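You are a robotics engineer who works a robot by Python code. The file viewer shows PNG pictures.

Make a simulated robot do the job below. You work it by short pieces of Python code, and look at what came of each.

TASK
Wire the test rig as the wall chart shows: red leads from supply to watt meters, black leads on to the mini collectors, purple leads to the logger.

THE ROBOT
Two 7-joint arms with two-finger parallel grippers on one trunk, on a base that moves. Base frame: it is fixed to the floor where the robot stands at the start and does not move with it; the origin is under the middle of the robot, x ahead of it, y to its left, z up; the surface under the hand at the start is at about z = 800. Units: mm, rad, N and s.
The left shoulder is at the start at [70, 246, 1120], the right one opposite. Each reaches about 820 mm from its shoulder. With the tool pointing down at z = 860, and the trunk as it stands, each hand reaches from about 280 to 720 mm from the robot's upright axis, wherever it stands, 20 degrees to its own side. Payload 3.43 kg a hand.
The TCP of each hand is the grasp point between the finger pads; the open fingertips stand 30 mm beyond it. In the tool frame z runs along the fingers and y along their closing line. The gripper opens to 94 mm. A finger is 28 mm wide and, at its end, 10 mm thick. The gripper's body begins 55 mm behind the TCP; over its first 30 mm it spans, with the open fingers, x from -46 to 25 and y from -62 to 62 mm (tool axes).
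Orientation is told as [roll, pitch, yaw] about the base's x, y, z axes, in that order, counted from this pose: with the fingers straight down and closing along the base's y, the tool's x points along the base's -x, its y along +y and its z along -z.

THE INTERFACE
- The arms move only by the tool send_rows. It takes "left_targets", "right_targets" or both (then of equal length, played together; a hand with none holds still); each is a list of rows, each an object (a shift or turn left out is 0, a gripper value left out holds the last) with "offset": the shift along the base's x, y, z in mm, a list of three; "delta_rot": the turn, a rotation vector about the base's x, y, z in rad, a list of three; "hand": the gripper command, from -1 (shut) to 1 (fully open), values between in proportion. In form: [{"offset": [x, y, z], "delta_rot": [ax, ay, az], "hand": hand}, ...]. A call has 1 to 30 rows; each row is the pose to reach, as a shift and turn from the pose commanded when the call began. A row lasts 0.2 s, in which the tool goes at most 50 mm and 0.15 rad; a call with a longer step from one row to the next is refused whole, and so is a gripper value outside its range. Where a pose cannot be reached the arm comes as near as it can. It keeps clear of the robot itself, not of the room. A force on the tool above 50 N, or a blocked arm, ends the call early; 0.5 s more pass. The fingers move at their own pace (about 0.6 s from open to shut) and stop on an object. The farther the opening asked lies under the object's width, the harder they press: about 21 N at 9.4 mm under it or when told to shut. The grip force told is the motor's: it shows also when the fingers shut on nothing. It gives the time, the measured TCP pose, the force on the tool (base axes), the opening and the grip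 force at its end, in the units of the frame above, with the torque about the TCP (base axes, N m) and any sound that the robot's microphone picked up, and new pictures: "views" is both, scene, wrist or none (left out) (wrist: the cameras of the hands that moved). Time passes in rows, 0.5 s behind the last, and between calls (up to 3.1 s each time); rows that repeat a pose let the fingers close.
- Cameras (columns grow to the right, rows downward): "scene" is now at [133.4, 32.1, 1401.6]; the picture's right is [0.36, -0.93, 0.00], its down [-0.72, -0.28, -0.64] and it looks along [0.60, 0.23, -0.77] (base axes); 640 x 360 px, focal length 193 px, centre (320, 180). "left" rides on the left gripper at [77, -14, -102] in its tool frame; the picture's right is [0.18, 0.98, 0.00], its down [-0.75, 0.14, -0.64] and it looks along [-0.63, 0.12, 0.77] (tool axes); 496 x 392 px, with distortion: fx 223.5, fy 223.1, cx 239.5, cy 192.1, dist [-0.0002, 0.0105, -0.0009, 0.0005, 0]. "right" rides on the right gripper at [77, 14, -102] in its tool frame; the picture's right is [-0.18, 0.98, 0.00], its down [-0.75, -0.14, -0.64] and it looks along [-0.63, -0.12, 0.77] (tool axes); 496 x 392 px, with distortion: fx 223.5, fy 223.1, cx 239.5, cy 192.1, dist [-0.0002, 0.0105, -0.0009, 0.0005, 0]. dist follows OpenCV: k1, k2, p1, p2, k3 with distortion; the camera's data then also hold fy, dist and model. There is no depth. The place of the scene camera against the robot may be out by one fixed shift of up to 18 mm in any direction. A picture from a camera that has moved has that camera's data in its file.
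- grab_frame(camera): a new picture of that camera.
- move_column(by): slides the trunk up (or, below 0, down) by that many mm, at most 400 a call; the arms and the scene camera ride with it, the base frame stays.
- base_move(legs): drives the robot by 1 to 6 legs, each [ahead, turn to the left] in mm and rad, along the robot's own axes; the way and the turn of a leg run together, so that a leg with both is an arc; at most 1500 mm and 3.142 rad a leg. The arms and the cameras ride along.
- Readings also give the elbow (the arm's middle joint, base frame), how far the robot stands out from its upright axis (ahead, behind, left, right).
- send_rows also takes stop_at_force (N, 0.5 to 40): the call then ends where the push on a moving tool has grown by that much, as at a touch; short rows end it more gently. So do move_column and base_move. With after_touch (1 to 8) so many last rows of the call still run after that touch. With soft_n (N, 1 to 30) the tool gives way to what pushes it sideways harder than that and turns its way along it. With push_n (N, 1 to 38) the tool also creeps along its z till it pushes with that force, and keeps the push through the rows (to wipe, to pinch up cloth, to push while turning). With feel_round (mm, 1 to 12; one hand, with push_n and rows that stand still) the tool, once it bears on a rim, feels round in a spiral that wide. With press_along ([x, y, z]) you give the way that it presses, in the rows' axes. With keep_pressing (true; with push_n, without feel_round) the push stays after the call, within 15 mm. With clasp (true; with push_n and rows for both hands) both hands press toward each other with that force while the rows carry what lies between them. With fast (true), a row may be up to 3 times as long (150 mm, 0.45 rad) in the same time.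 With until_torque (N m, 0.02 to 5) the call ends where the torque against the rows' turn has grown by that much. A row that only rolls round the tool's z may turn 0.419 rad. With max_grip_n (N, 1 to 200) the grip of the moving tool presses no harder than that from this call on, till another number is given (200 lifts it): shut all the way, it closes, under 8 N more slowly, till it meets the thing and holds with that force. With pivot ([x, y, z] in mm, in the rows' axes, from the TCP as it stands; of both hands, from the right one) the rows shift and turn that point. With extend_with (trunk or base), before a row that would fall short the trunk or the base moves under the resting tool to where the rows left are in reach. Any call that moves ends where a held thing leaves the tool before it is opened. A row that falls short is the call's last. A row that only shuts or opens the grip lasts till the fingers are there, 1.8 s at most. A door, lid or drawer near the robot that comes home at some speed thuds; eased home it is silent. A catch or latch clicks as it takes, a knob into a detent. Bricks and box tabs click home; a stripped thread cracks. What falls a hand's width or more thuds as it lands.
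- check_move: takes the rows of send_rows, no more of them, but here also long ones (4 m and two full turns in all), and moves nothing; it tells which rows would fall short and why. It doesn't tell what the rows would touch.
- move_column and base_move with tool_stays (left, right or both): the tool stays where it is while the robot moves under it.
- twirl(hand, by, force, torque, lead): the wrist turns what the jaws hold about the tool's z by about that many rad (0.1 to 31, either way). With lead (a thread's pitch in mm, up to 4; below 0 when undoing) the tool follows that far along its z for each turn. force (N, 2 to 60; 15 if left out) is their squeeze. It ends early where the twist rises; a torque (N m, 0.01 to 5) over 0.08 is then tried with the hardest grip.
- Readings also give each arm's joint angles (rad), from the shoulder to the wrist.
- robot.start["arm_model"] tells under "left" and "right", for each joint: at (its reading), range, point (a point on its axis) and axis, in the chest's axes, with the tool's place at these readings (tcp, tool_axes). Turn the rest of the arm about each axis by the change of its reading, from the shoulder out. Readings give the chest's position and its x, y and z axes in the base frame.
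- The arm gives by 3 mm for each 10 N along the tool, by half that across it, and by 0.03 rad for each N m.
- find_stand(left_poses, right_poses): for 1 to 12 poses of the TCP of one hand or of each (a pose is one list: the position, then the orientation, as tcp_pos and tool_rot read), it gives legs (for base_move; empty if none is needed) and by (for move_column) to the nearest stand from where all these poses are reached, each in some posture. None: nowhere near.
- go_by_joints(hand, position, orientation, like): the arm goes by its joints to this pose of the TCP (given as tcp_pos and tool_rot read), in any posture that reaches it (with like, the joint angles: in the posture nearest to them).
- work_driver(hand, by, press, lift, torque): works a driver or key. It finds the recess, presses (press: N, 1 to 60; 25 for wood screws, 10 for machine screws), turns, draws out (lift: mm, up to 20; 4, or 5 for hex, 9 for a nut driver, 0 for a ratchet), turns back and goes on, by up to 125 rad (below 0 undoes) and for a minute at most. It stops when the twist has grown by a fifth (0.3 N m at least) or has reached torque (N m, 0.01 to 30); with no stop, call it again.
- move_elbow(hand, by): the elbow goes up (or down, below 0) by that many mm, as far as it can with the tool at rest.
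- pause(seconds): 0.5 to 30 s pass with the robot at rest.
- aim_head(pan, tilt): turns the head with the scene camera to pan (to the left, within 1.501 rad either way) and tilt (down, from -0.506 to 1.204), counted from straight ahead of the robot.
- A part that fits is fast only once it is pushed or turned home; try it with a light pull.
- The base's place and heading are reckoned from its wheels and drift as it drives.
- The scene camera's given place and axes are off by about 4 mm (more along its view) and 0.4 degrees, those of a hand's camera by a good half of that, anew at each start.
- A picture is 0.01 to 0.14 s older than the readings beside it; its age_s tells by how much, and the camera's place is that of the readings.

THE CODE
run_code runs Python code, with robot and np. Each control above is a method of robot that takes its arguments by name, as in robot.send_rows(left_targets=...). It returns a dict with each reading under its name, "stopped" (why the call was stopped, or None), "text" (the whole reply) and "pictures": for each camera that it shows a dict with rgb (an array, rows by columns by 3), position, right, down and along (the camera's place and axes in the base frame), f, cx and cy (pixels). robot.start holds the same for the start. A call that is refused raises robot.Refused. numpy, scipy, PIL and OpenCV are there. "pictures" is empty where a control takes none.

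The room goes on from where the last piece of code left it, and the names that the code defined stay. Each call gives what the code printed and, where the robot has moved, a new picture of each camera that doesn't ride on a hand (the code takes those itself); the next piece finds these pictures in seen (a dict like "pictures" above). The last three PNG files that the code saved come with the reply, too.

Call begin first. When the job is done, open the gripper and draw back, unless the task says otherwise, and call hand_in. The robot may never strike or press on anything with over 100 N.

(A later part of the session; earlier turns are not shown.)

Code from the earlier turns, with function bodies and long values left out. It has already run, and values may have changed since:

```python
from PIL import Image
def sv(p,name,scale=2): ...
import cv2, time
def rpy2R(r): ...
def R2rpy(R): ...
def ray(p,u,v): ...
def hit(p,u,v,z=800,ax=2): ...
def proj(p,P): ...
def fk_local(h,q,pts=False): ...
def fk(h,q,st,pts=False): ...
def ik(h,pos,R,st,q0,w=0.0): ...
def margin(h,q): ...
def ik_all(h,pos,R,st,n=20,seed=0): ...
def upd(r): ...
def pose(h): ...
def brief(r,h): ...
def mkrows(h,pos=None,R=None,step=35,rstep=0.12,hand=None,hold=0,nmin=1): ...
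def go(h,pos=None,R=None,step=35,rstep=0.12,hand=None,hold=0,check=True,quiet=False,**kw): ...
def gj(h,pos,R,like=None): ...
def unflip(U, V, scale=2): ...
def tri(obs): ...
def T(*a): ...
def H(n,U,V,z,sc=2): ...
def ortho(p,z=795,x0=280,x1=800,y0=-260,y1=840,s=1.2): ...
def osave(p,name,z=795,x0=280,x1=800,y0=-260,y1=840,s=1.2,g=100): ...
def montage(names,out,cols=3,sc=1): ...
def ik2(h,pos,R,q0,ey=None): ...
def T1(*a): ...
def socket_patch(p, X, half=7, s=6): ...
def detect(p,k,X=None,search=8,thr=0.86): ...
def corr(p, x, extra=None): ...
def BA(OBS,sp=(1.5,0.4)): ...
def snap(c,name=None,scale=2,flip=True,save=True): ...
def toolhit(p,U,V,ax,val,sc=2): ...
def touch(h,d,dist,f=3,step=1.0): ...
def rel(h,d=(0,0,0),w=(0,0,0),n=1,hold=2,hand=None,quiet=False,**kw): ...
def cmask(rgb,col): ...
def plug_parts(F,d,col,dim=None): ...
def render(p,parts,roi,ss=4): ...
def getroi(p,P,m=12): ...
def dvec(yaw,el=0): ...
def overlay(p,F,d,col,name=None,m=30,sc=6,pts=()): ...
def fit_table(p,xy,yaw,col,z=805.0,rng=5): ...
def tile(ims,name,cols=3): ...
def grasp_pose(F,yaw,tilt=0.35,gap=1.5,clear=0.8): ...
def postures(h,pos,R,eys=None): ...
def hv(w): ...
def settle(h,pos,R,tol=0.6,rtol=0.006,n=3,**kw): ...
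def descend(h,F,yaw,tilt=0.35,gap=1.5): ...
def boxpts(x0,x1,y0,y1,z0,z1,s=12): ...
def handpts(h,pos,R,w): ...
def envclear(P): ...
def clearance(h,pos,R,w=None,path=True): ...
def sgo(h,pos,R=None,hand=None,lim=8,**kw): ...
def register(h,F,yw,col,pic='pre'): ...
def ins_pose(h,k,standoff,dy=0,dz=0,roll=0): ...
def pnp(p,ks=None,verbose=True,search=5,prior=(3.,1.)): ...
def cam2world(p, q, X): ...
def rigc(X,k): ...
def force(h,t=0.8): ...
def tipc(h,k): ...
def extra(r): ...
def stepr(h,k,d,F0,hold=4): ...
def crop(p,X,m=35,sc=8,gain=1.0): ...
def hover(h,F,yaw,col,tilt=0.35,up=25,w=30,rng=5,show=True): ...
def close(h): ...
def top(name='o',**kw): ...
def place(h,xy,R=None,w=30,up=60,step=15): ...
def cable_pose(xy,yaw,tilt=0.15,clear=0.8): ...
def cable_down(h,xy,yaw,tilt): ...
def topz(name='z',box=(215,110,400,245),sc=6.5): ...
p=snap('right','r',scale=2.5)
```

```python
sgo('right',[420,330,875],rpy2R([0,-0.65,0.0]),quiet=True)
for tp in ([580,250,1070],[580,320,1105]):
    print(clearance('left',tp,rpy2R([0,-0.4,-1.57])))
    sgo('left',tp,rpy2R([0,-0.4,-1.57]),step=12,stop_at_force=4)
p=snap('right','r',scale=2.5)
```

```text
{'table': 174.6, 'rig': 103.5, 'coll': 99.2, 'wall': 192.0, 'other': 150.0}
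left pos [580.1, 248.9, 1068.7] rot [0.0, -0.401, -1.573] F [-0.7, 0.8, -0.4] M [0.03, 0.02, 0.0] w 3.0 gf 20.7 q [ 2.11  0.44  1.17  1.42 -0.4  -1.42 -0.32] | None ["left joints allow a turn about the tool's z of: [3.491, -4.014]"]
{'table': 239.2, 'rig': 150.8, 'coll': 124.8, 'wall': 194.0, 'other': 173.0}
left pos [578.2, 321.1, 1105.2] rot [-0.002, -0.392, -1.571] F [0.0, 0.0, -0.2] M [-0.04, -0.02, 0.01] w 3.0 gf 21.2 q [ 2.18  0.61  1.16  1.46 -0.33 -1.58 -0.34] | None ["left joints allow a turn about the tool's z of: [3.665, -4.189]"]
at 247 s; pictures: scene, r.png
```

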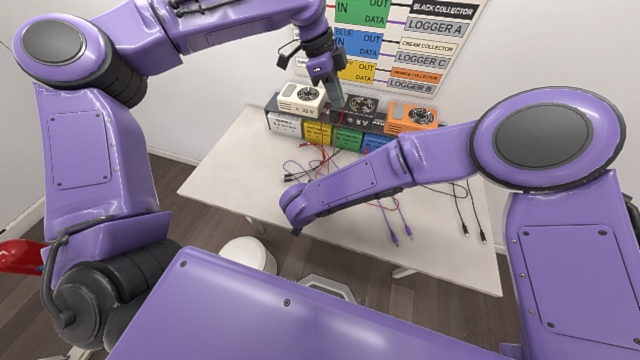

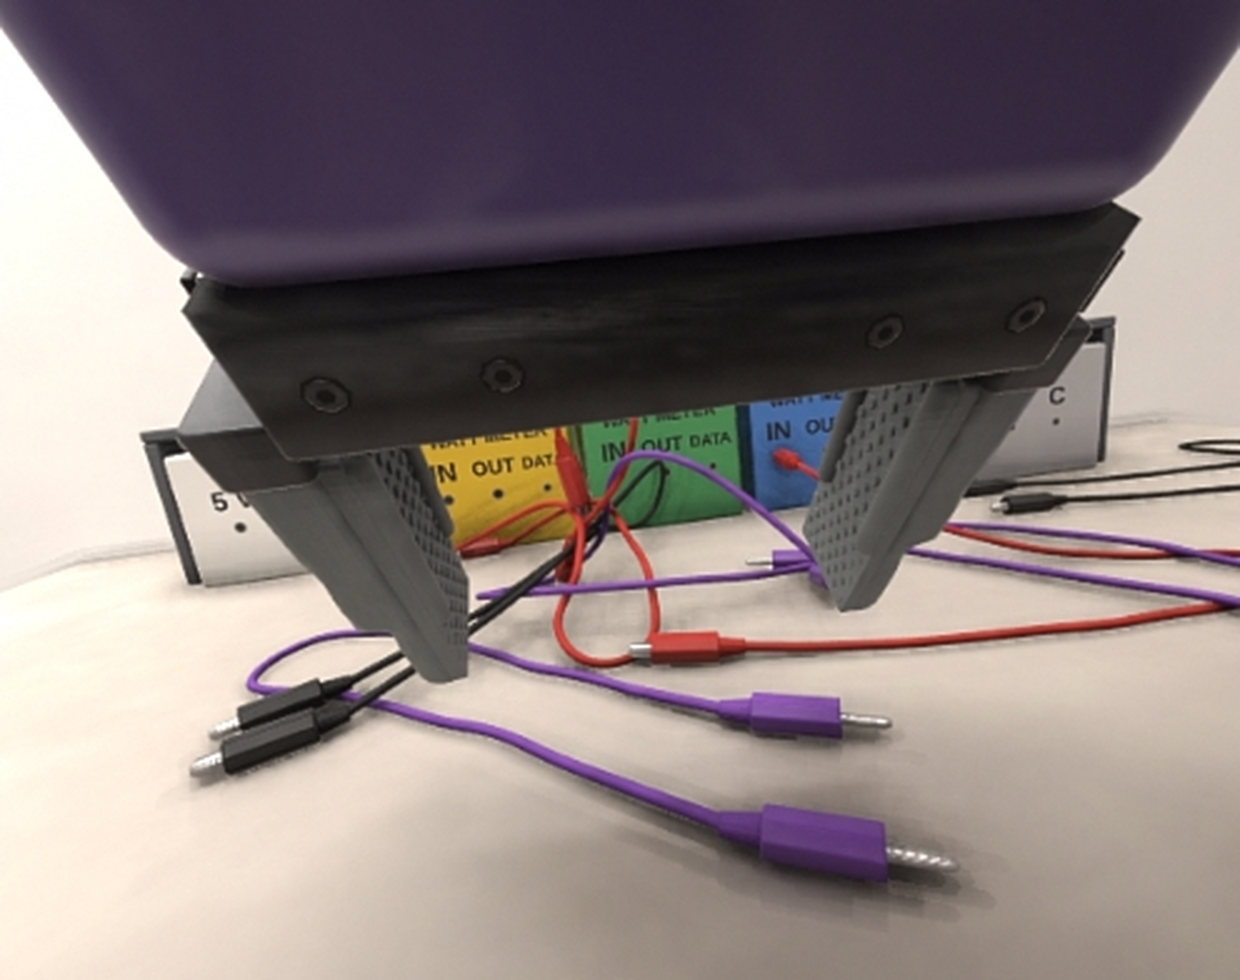

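```python
def jiggle(h,rise,amp=(0,0,12),n=14,fast=False):
    rows=[{'offset':(np.array(rise,float)*(i+1)/n+np.array(amp,float)*(1 if i%2==0 else -1)*(i<n-1)).tolist()} for i in range(n)]
    r=upd(robot.send_rows(**{h+'_targets':rows},**({'fast':True} if fast else {}))); brief(r,h)
jiggle('left',[0,10,50],amp=(0,10,18))
robot.pause(seconds=1)
p=snap('right','r',scale=2.5)
```

```text
left pos [577.0, 329.9, 1155.4] rot [0.001, -0.394, -1.572] F [-0.1, 0.3, -0.1] M [0.02, -0.01, 0.02] w 3.0 gf 21.3 q [ 2.25  0.59  1.18  1.37 -0.22 -1.71 -0.3 ] | None ["left joints allow a turn about the tool's z of: [3.665, -4.014]"]
at 252 s; pictures: scene, r.png
```

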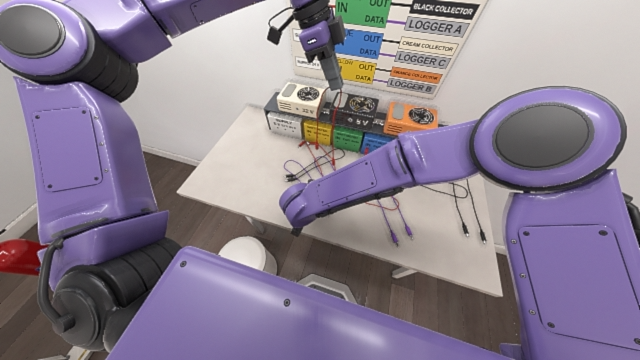

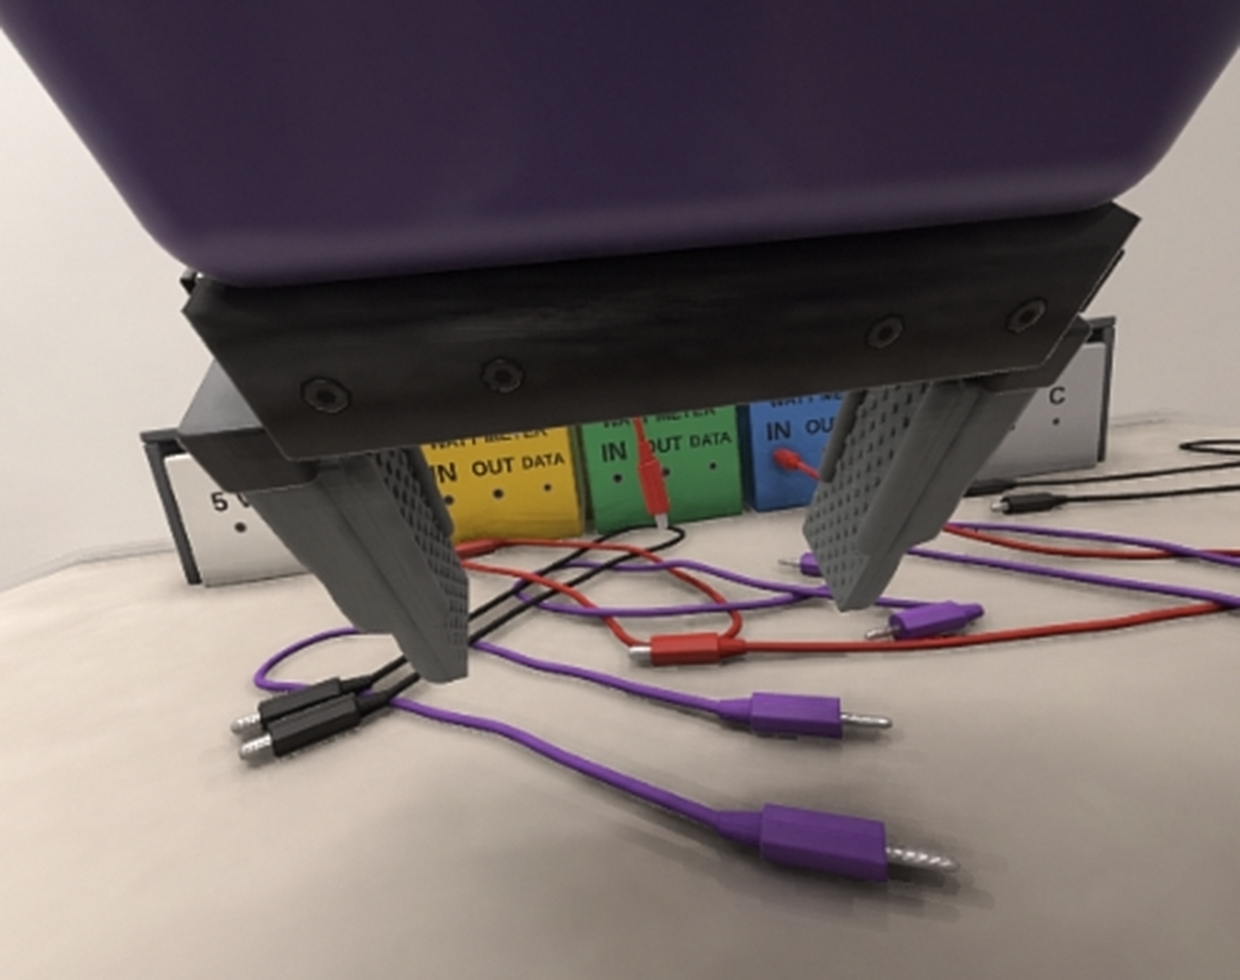

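```python
sgo('right',[430,100,960],rpy2R([0,-0.3,0.1]),quiet=True)
sgo('left',[580,340,1195],step=15,quiet=True)
sgo('left',[625,625,1175],rpy2R([0,-0.3,-1.57]),step=15)
robot.pause(seconds=1); topz('z1',box=(190,90,375,225))
for tp in ([615,625,1135],[560,625,1060],[480,625,950],[410,625,870]):
    sgo('left',tp,rpy2R([0,-0.15,-1.57]),step=15,quiet=True)
place('left',(385,625),w=24)
topz('z',box=(170,100,355,235))
```

```text
left pos [625.9, 624.7, 1175.7] rot [0.004, -0.3, -1.567] F [0.5, 0.2, 0.4] M [-0.02, 0.0, 0.02] w 3.0 gf 20.7 q [ 2.22  0.74  1.05  0.75 -0.01 -2.36 -0.6 ] | None ["left joints allow a turn about the tool's z of: [2.793, -4.014]"]
left pos [386.1, 625.4, 893.8] rot [0.006, -0.148, -1.571] F [0.0, 0.2, 0.4] M [0.05, 0.0, -0.01] w 23.9 gf 0.0 q [ 2.12  1.9   0.97  2.24 -1.02 -1.88 -0.53] | None ["left joints allow a turn about the tool's z of: [2.967, -3.491]"]
at 278 s; pictures: scene, z1.png, z.png
```

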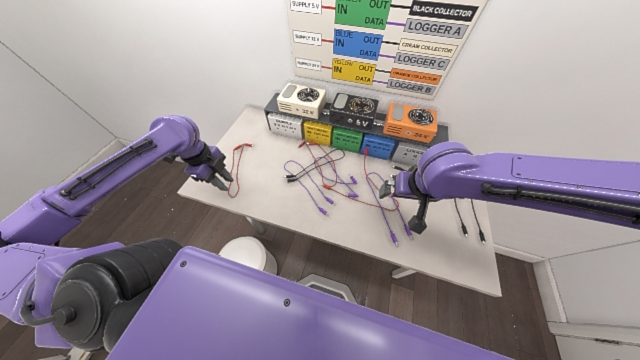

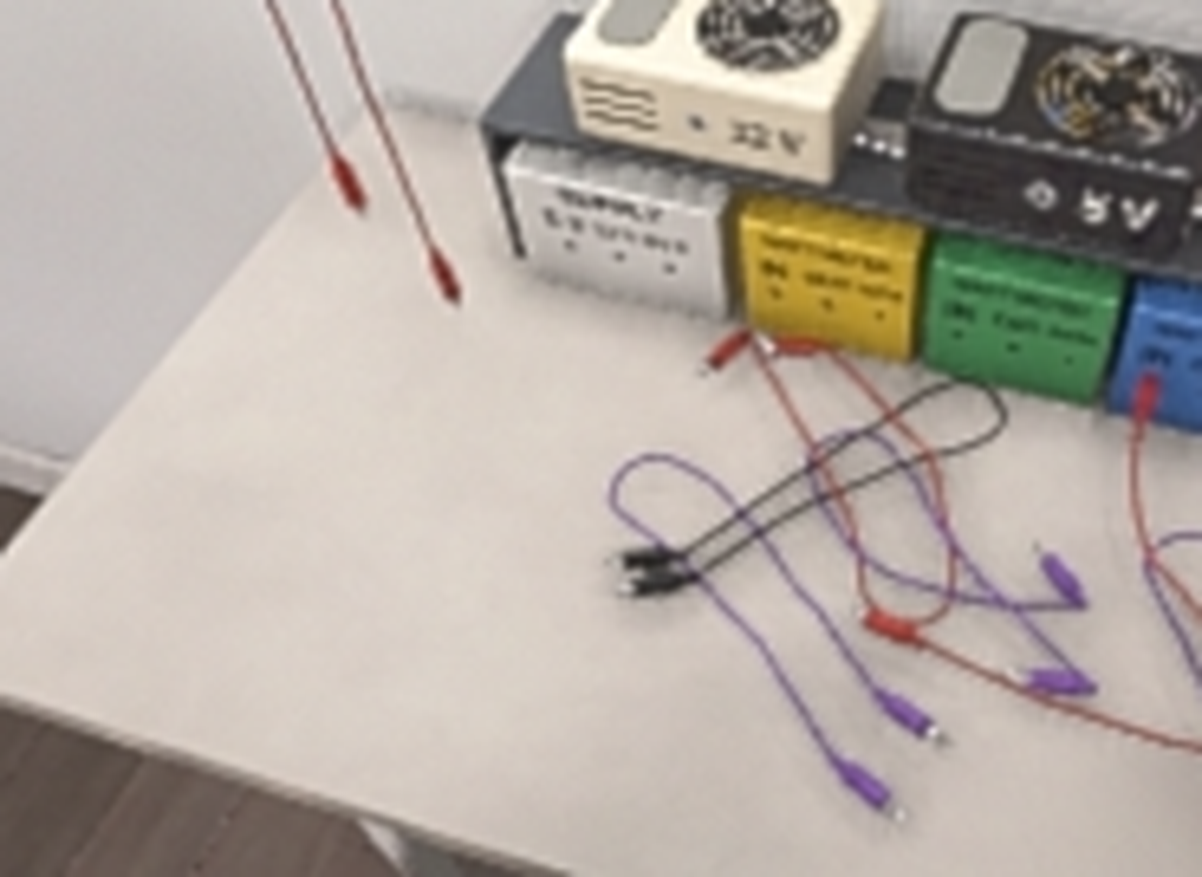

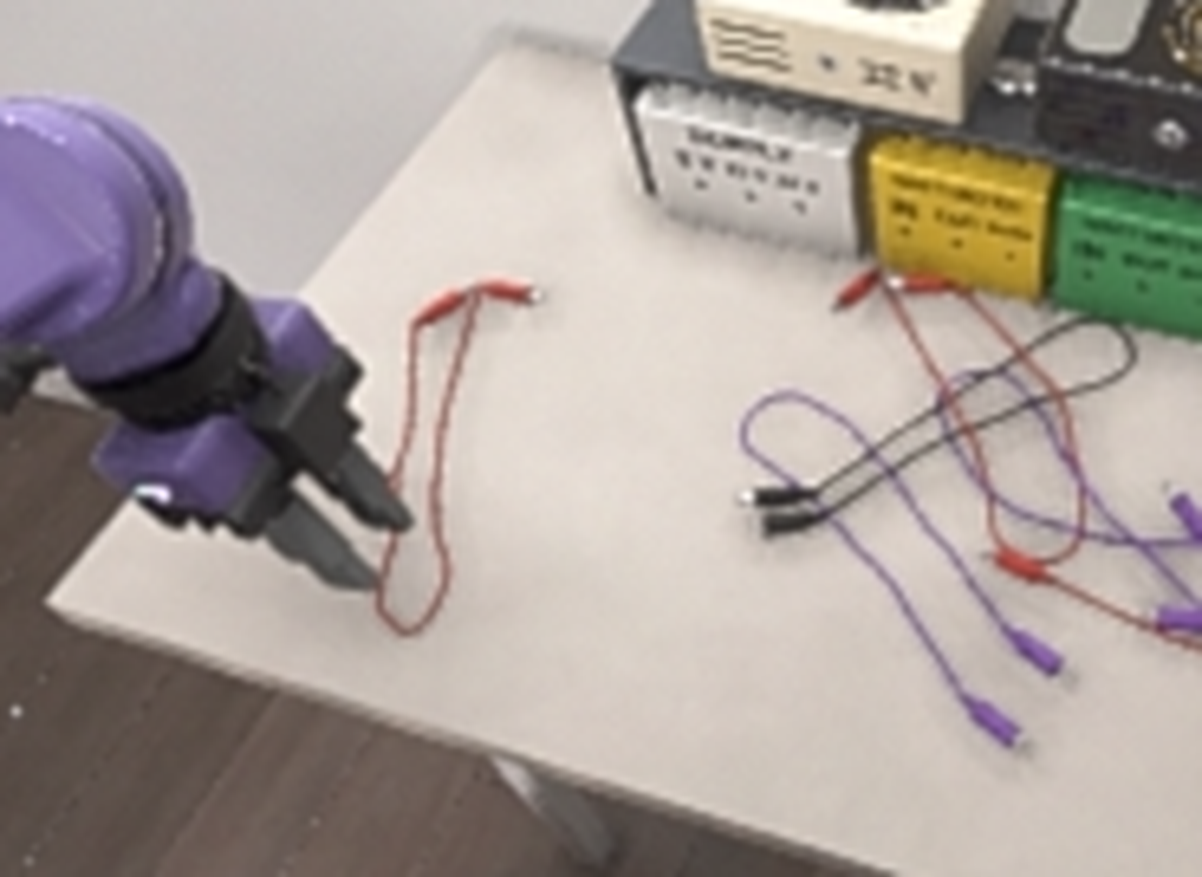

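```python
sgo('left',[450,650,1000],rpy2R([0,-0.2,-0.8]),quiet=True)
sgo('right',[520,330,930],rpy2R([0,0.15,0.2]),quiet=True)
sgo('right',[570,340,930],rpy2R([0,0.25,0.2]),hold=2)
p=snap('right','h1',save=False)
osave(p,'o',z=801,x0=400,x1=690,y0=130,y1=560,s=3.3,g=50)
```

```text
Traceback (most recent call last):
  File "code48", line 4, in <module>
    sgo('right',[570,340,930],rpy2R([0,0.25,0.2]),hold=2)
    ~~~^^^^^^^^^^^^^^^^^^^^^^^^^^^^^^^^^^^^^^^^^^^^^^^^^^
  File "code26", line 29, in sgo
    return go(h,pos,R,hand=hand,**kw)
  File "code4", line 29, in go
    if 'short' in t: raise RuntimeError(t)
                     ^^^^^^^^^^^^^^^^^^^^^
RuntimeError: right hand would fall short: row 2, 3, 4 (row 2: joint 2 at its end (1 is at the shoulder); short by 16.0 mm and 0.035 rad; no clear posture reaches the last pose from here; it does with the base 100.0 mm ahead and 0.0 to the left; it does with the tool turned by [0.419, -0.297, -0.087] rad about the base axes; with extend_with the robot looks for a place from which the rows are in reach)
at 282 s; pictures: scene
```

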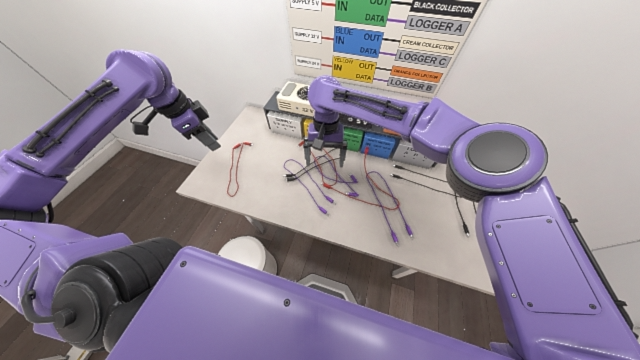

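```python
sgo('right',[540,340,930],rpy2R([0.1,0.0,0.2]),hold=2)
p=snap('right','h1',save=False)
osave(p,'o',z=801,x0=400,x1=690,y0=130,y1=560,s=3.3,g=50)
```

```text
right pos [539.5, 339.8, 929.1] rot [0.106, -0.002, 0.197] F [0.7, 0.2, -0.2] M [0.01, -0.01, 0.01] w 93.8 gf 0.1 q [ 1.86 -0.15  1.15  1.08 -0.59 -1.47  1.27] | None ["right joints allow a turn about the tool's z of: [1.92, -4.538]"]
at 283 s; pictures: scene, o.png
```

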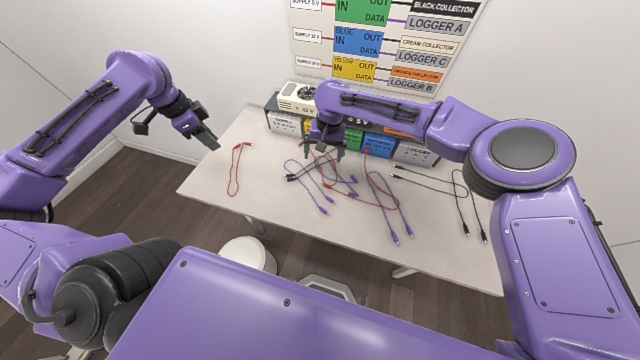

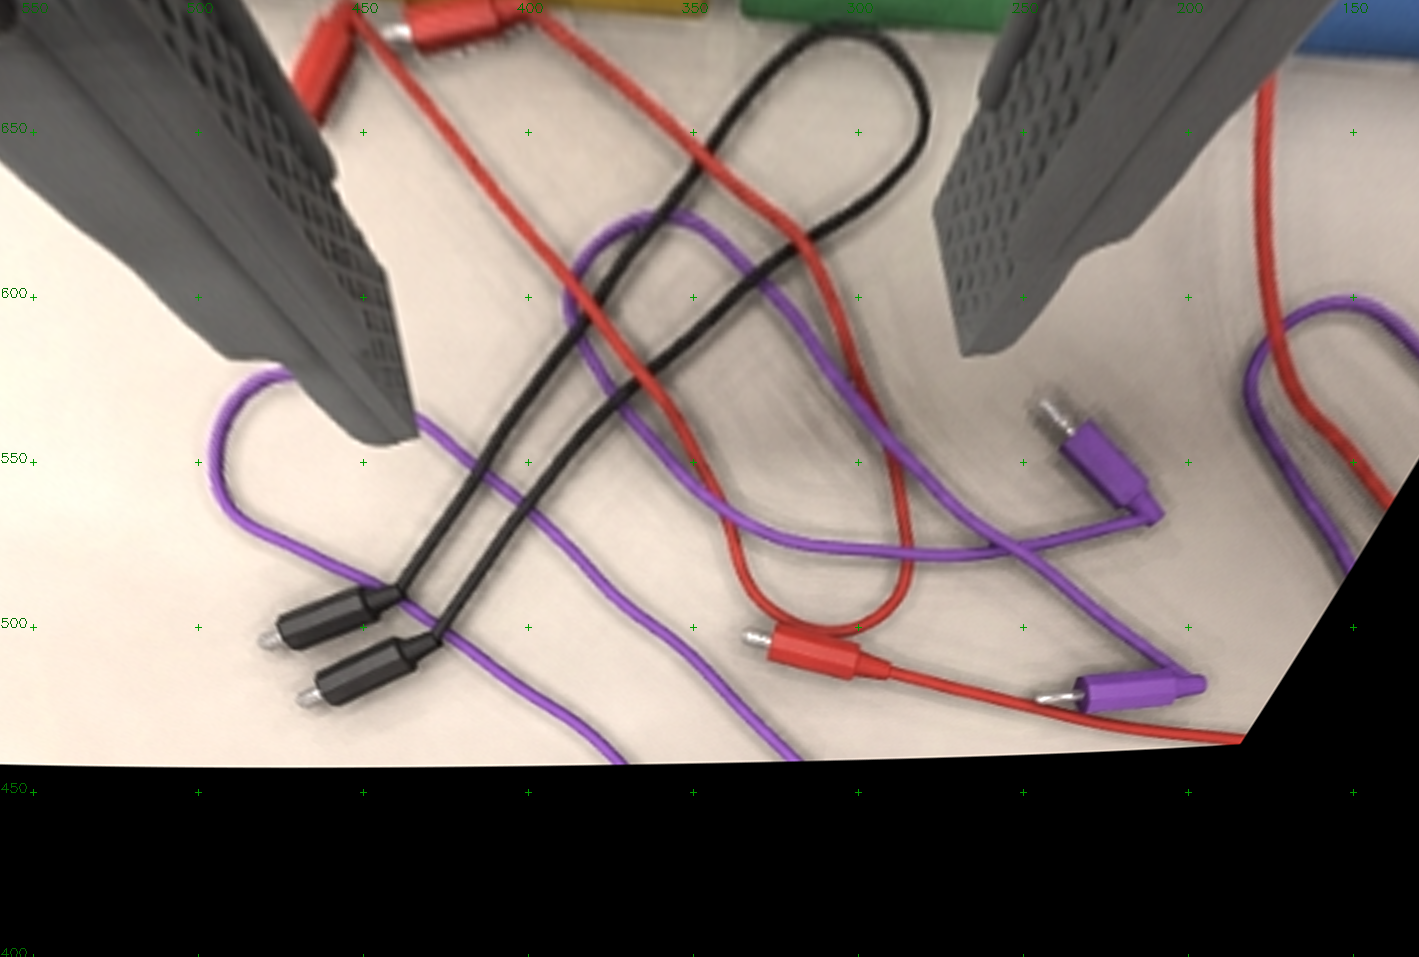

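```python
sgo('right',[460,0,1020],rpy2R([0,-0.3,0.1]),quiet=True)
gp,gR=cable_pose((524,255),-1.85,0.1)
sgo('left',[520,400,950],rpy2R([0,-0.2,-1.57]),hand=hv(32),quiet=True)
sgo('left',gp+[0,0,30],gR,hold=2)
def footprint(p,name,gp,gR,w,half=70,s=6,z=801.5):
    c=gp+gR@[0,0,30.]; x0,x1,y0,y1=c[0]-half,c[0]+half,c[1]-half,c[1]+half
    im=ortho(p,z,x0,x1,y0,y1,s).copy()
    for sg in(1,-1):
        P=np.array([[-14,w/2,30],[14,w/2,30],[14,w/2+10,30],[-14,w/2+10,30]])*[1,sg,1]@gR.T+gp
        cv2.polylines(im,[np.stack([(y1-P[:,1])*s,(x1-P[:,0])*s],1).astype(np.int32)],True,(0,255,0),1,cv2.LINE_AA)
    for x in np.arange(np.ceil(x0/20)*20,x1,20): cv2.putText(im,str(int(x)),(0,int((x1-x)*s)+4),0,0.45,(0,110,0),1)
    for y in np.arange(np.ceil(y0/20)*20,y1,20): cv2.putText(im,str(int(y)),(int((y1-y)*s)-12,12),0,0.45,(0,110,0),1)
    Image.fromarray(im).save(name+'.png')
p=snap('left','hov',save=False); footprint(p,'o',gp,gR,32)
```

```text
left pos [524.6, 254.6, 859.6] rot [0.003, -0.094, -1.848] F [-0.6, -0.1, 0.1] M [-0.02, -0.02, 0.05] w 32.4 gf 0.0 q [ 1.7   0.42  1.21  1.61 -1.01 -1.4  -0.26] | None ["left joints allow a turn about the tool's z of: [2.967, -4.189]"]
at 290 s; pictures: scene, o.png
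```

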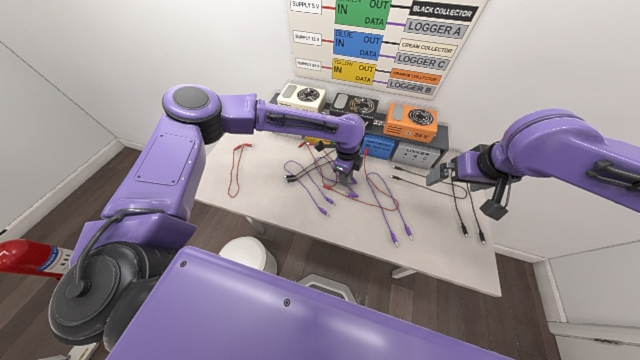

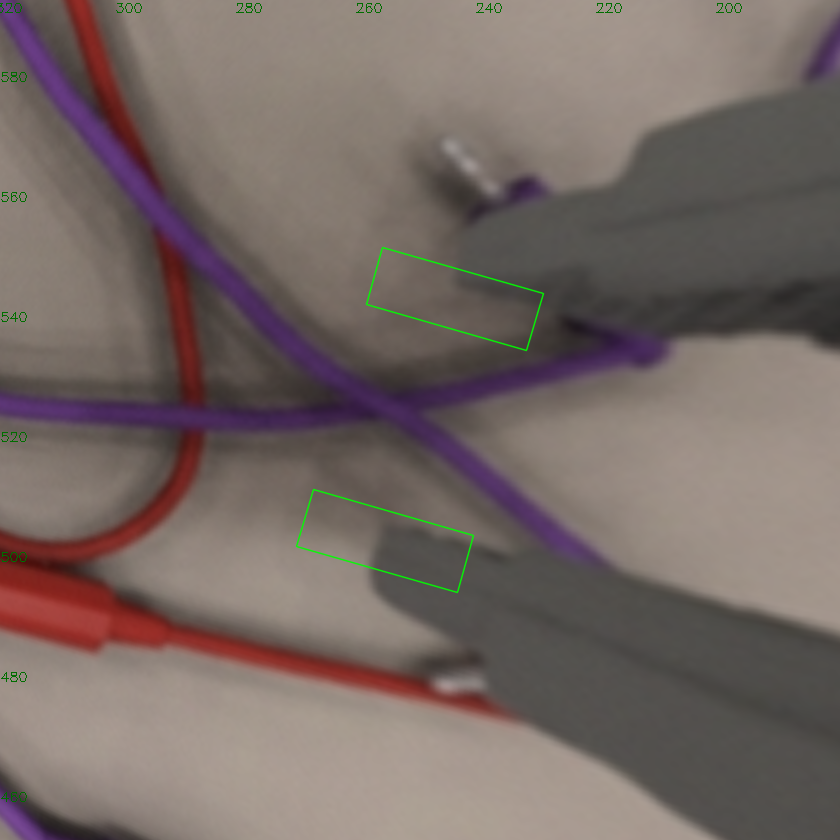

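```python
cable_down('left',(526,263),-1.85,0.1); close('left')
p0,R1=pose('left'); go('left',p0+[0,0,40],step=10,quiet=True)
sgo('left',[545,265,940],step=12,stop_at_force=4,quiet=True)
jiggle('left',[15,20,90],amp=(0,8,15),n=16)
sgo('right',[440,130,900],rpy2R([0,-0.6,0.9]),hold=2)
snap('right','r'); topz()
```

```text
low z 800.4195576258317 [ 0.871  2.247 -0.348]
grip 3.4 21.2 [-0.5, -0.4, 0.1]
left pos [560.9, 285.9, 1029.9] rot [-0.001, -0.103, -1.857] F [0.1, -0.2, 0.1] M [0.0, -0.01, -0.01] w 3.4 gf 20.9 q [ 1.97  0.46  1.32  1.47 -0.58 -1.78 -0.3 ] | None ["left joints allow a turn about the tool's z of: [3.491, -4.189]"]
right pos [438.2, 132.2, 898.9] rot [-0.002, -0.598, 0.904] F [0.4, 0.5, 0.5] M [-0.01, 0.02, 0.05] w 93.8 gf 0.0 q [ 2.    0.96  0.93  2.34 -1.73 -0.77  0.77] | None ["right joints allow a turn about the tool's z of: [2.269, -4.887]"]
at 307 s; pictures: scene, r.png, z.png
```

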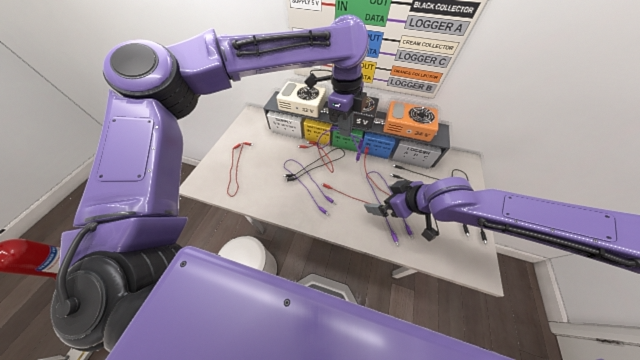

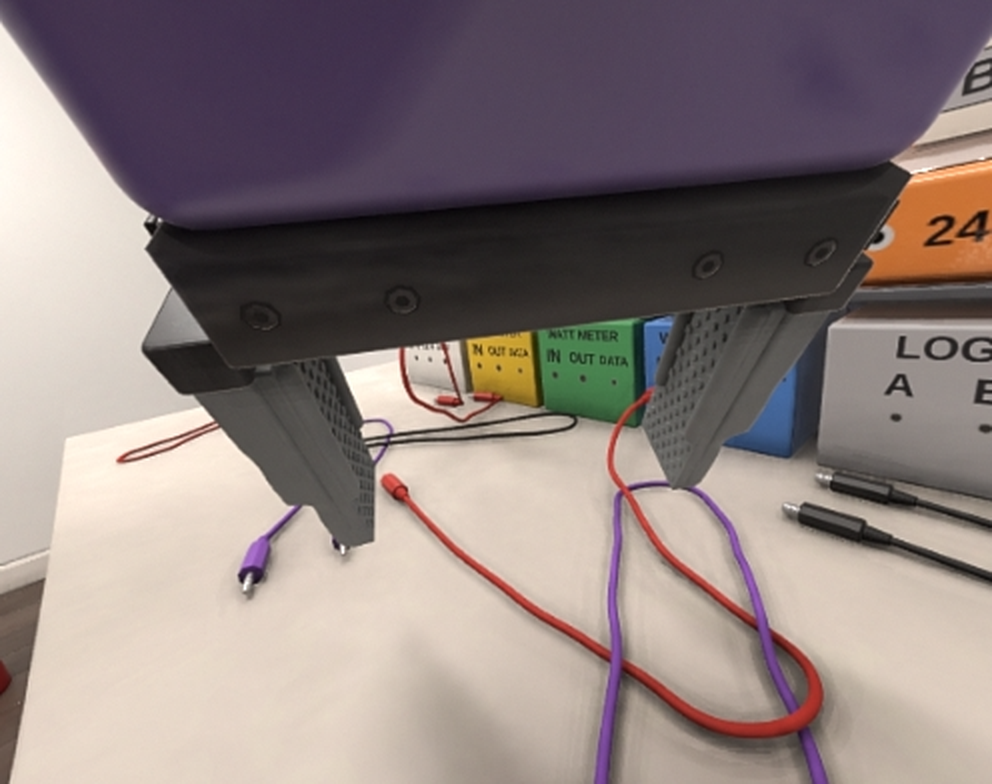

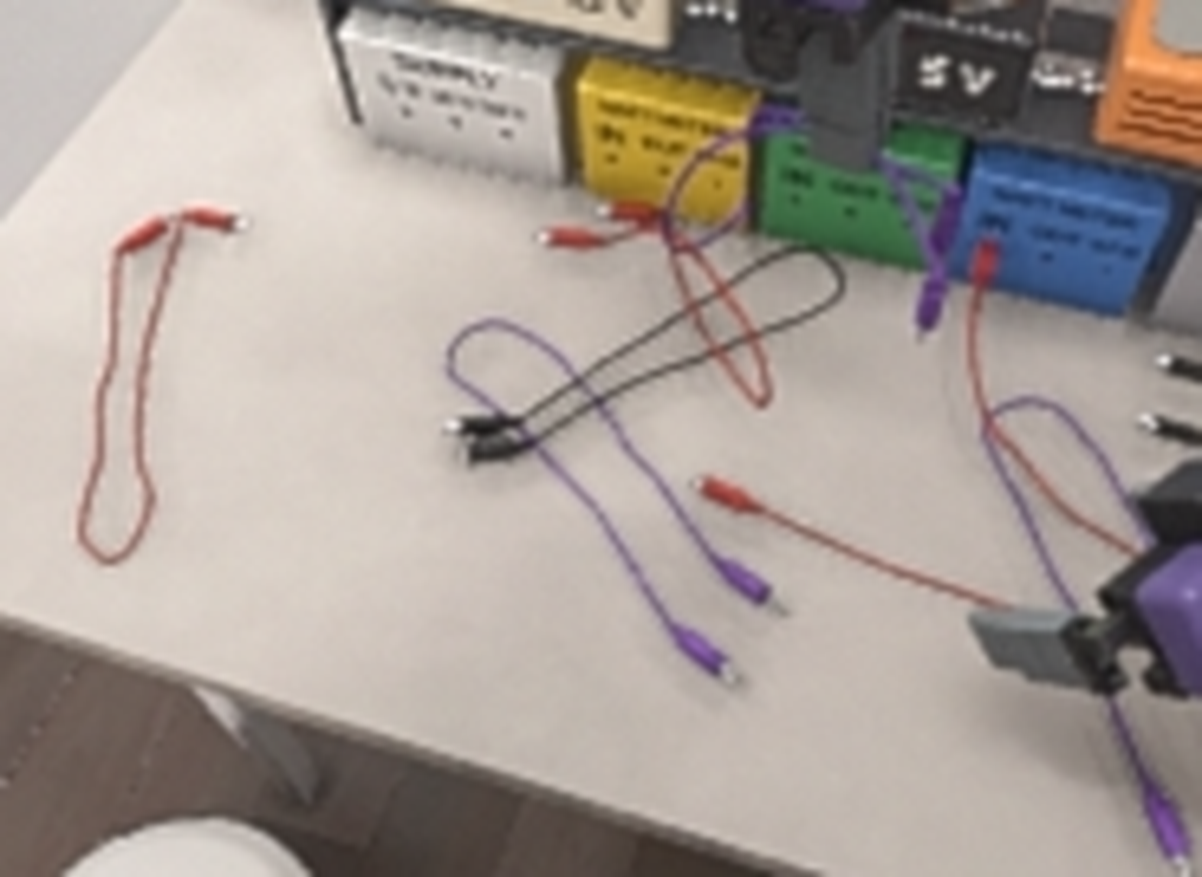

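```python
sgo('right',[440,240,900],rpy2R([0,-1.0,0.9]),hold=2)
snap('right','r',scale=2.5)
```

```text
right pos [442.3, 239.4, 902.6] rot [0.008, -0.996, 0.895] F [0.5, -0.6, -0.2] M [-0.03, -0.02, 0.0] w 93.8 gf 0.1 q [ 1.51  0.79  1.23  2.32 -2.61 -0.75  1.39] | None ["right joints allow a turn about the tool's z of: [2.618, -4.887]"]
at 308 s; pictures: scene, r.png
```

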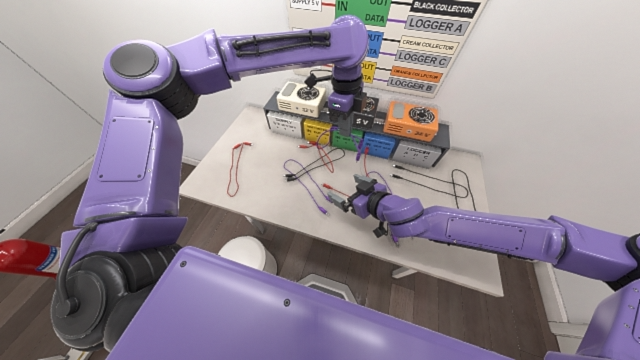

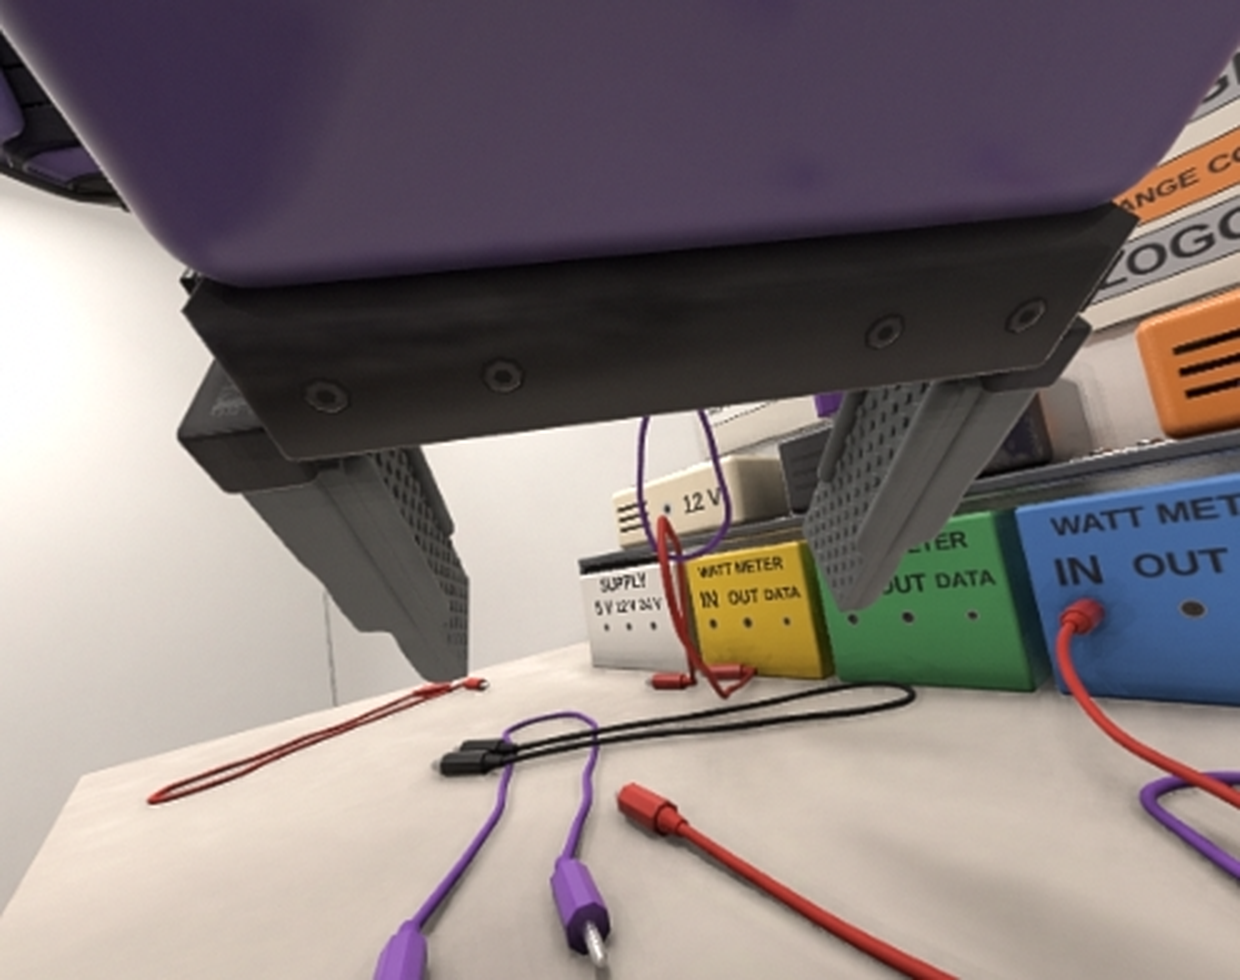

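```python
sgo('right',[440,200,900],rpy2R([0,-0.75,0.9]),quiet=True)
sgo('left',[575,310,985],step=12,quiet=True)
sgo('left',[585,340,960],step=12,quiet=True)
snap('right','r1',scale=2)
jiggle('left',[20,130,0],amp=(0,8,7),n=20)
snap('right','r2',scale=2); topz()
```

```text
left pos [606.9, 467.9, 961.7] rot [-0.001, -0.103, -1.857] F [0.1, 0.6, -0.1] M [0.02, 0.01, 0.01] w 3.4 gf 20.8 q [ 1.85  0.82  1.27  1.45 -0.73 -1.77 -0.67] | None ["left joints allow a turn about the tool's z of: [2.967, -4.712]"]
at 317 s; pictures: scene, r1.png, r2.png, z.png
```

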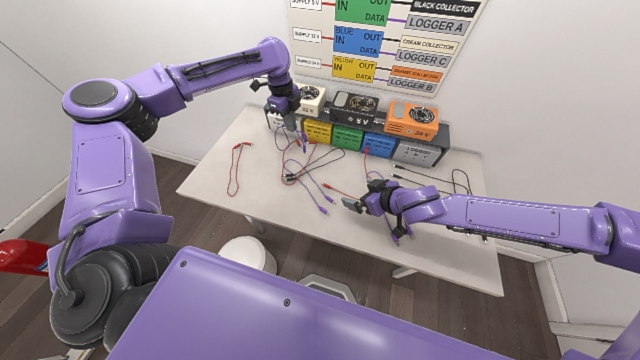

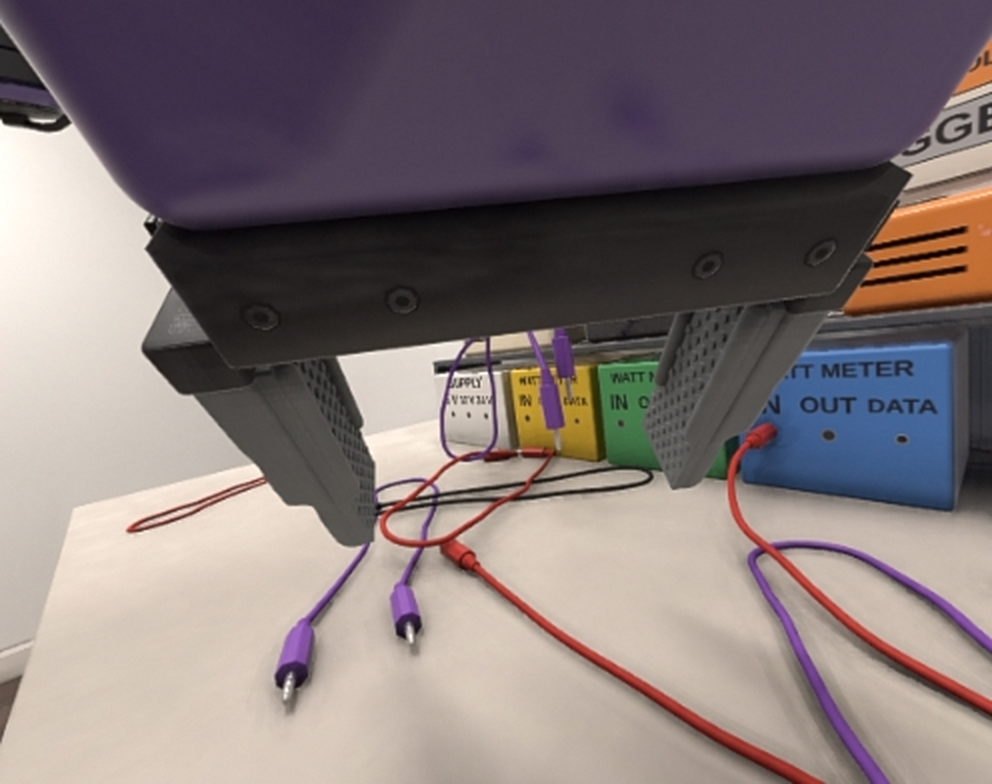

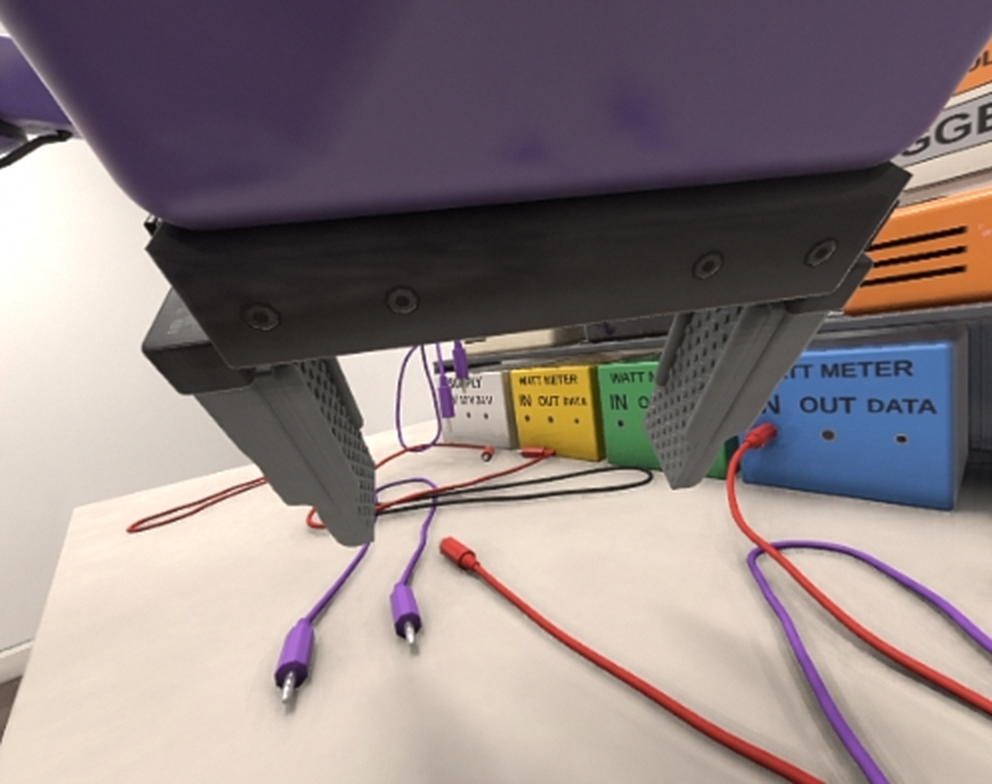

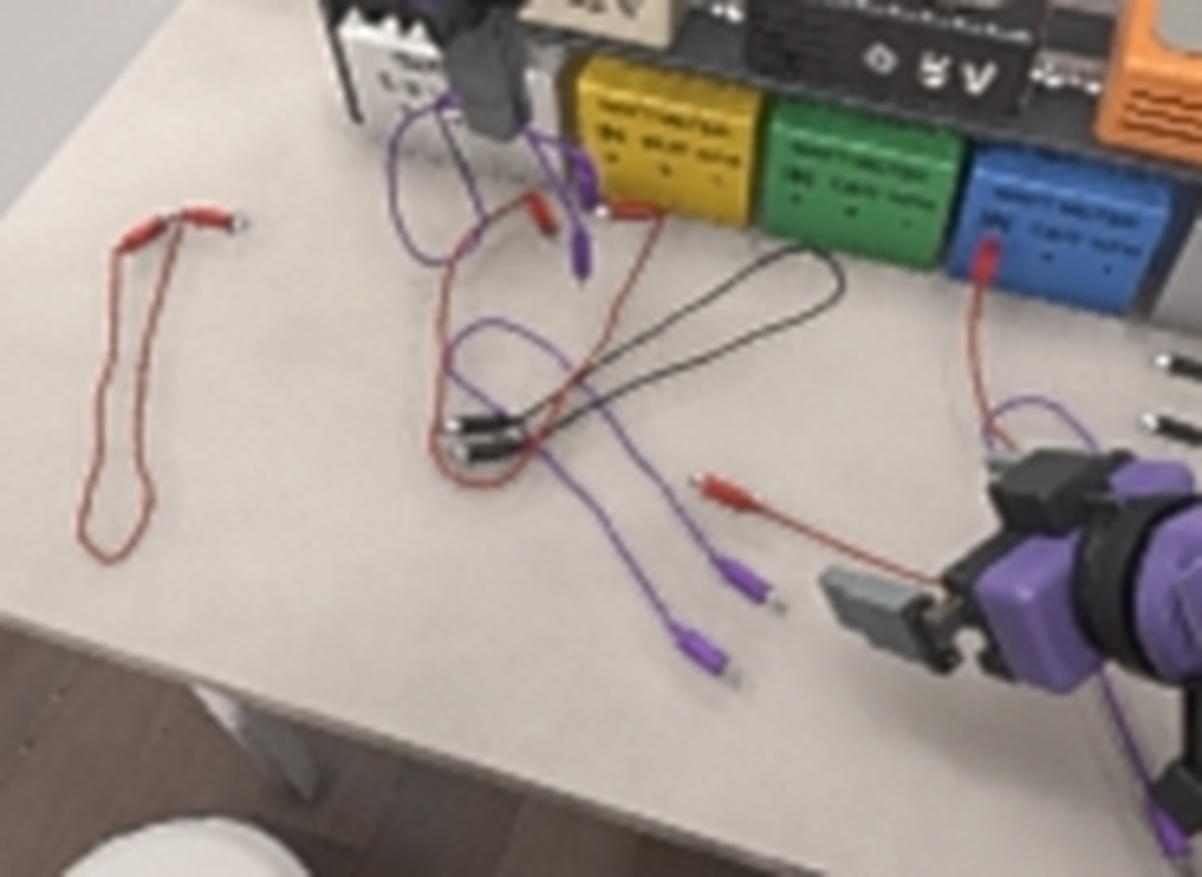

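```python
sgo('left',[605,540,962],rpy2R([0,-0.2,-1.7]),step=12,quiet=True)
sgo('right',[480,280,900],rpy2R([0,-0.5,0.6]),quiet=True)
print(clearance('right',[540,380,880],rpy2R([0,-0.4,0.6])))
sgo('right',[540,380,880],rpy2R([0,-0.4,0.6]),hold=2)
p=snap('right','r'); osave(p,'o',z=801,x0=450,x1=700,y0=330,y1=630,s=4,g=50)
```

```text
{'table': 46.9, 'rig': 89.7, 'coll': 106.5, 'wall': 240.0, 'other': 99.0}
right pos [539.7, 381.2, 880.3] rot [0.003, -0.4, 0.6] F [0.0, 0.2, -0.5] M [0.01, 0.01, 0.02] w 93.8 gf 0.1 q [ 1.7  -0.1   1.24  1.32 -1.35 -1.16  1.17] | None ["right joints allow a turn about the tool's z of: [1.92, -4.189]"]
at 322 s; pictures: scene, r.png, o.png
```

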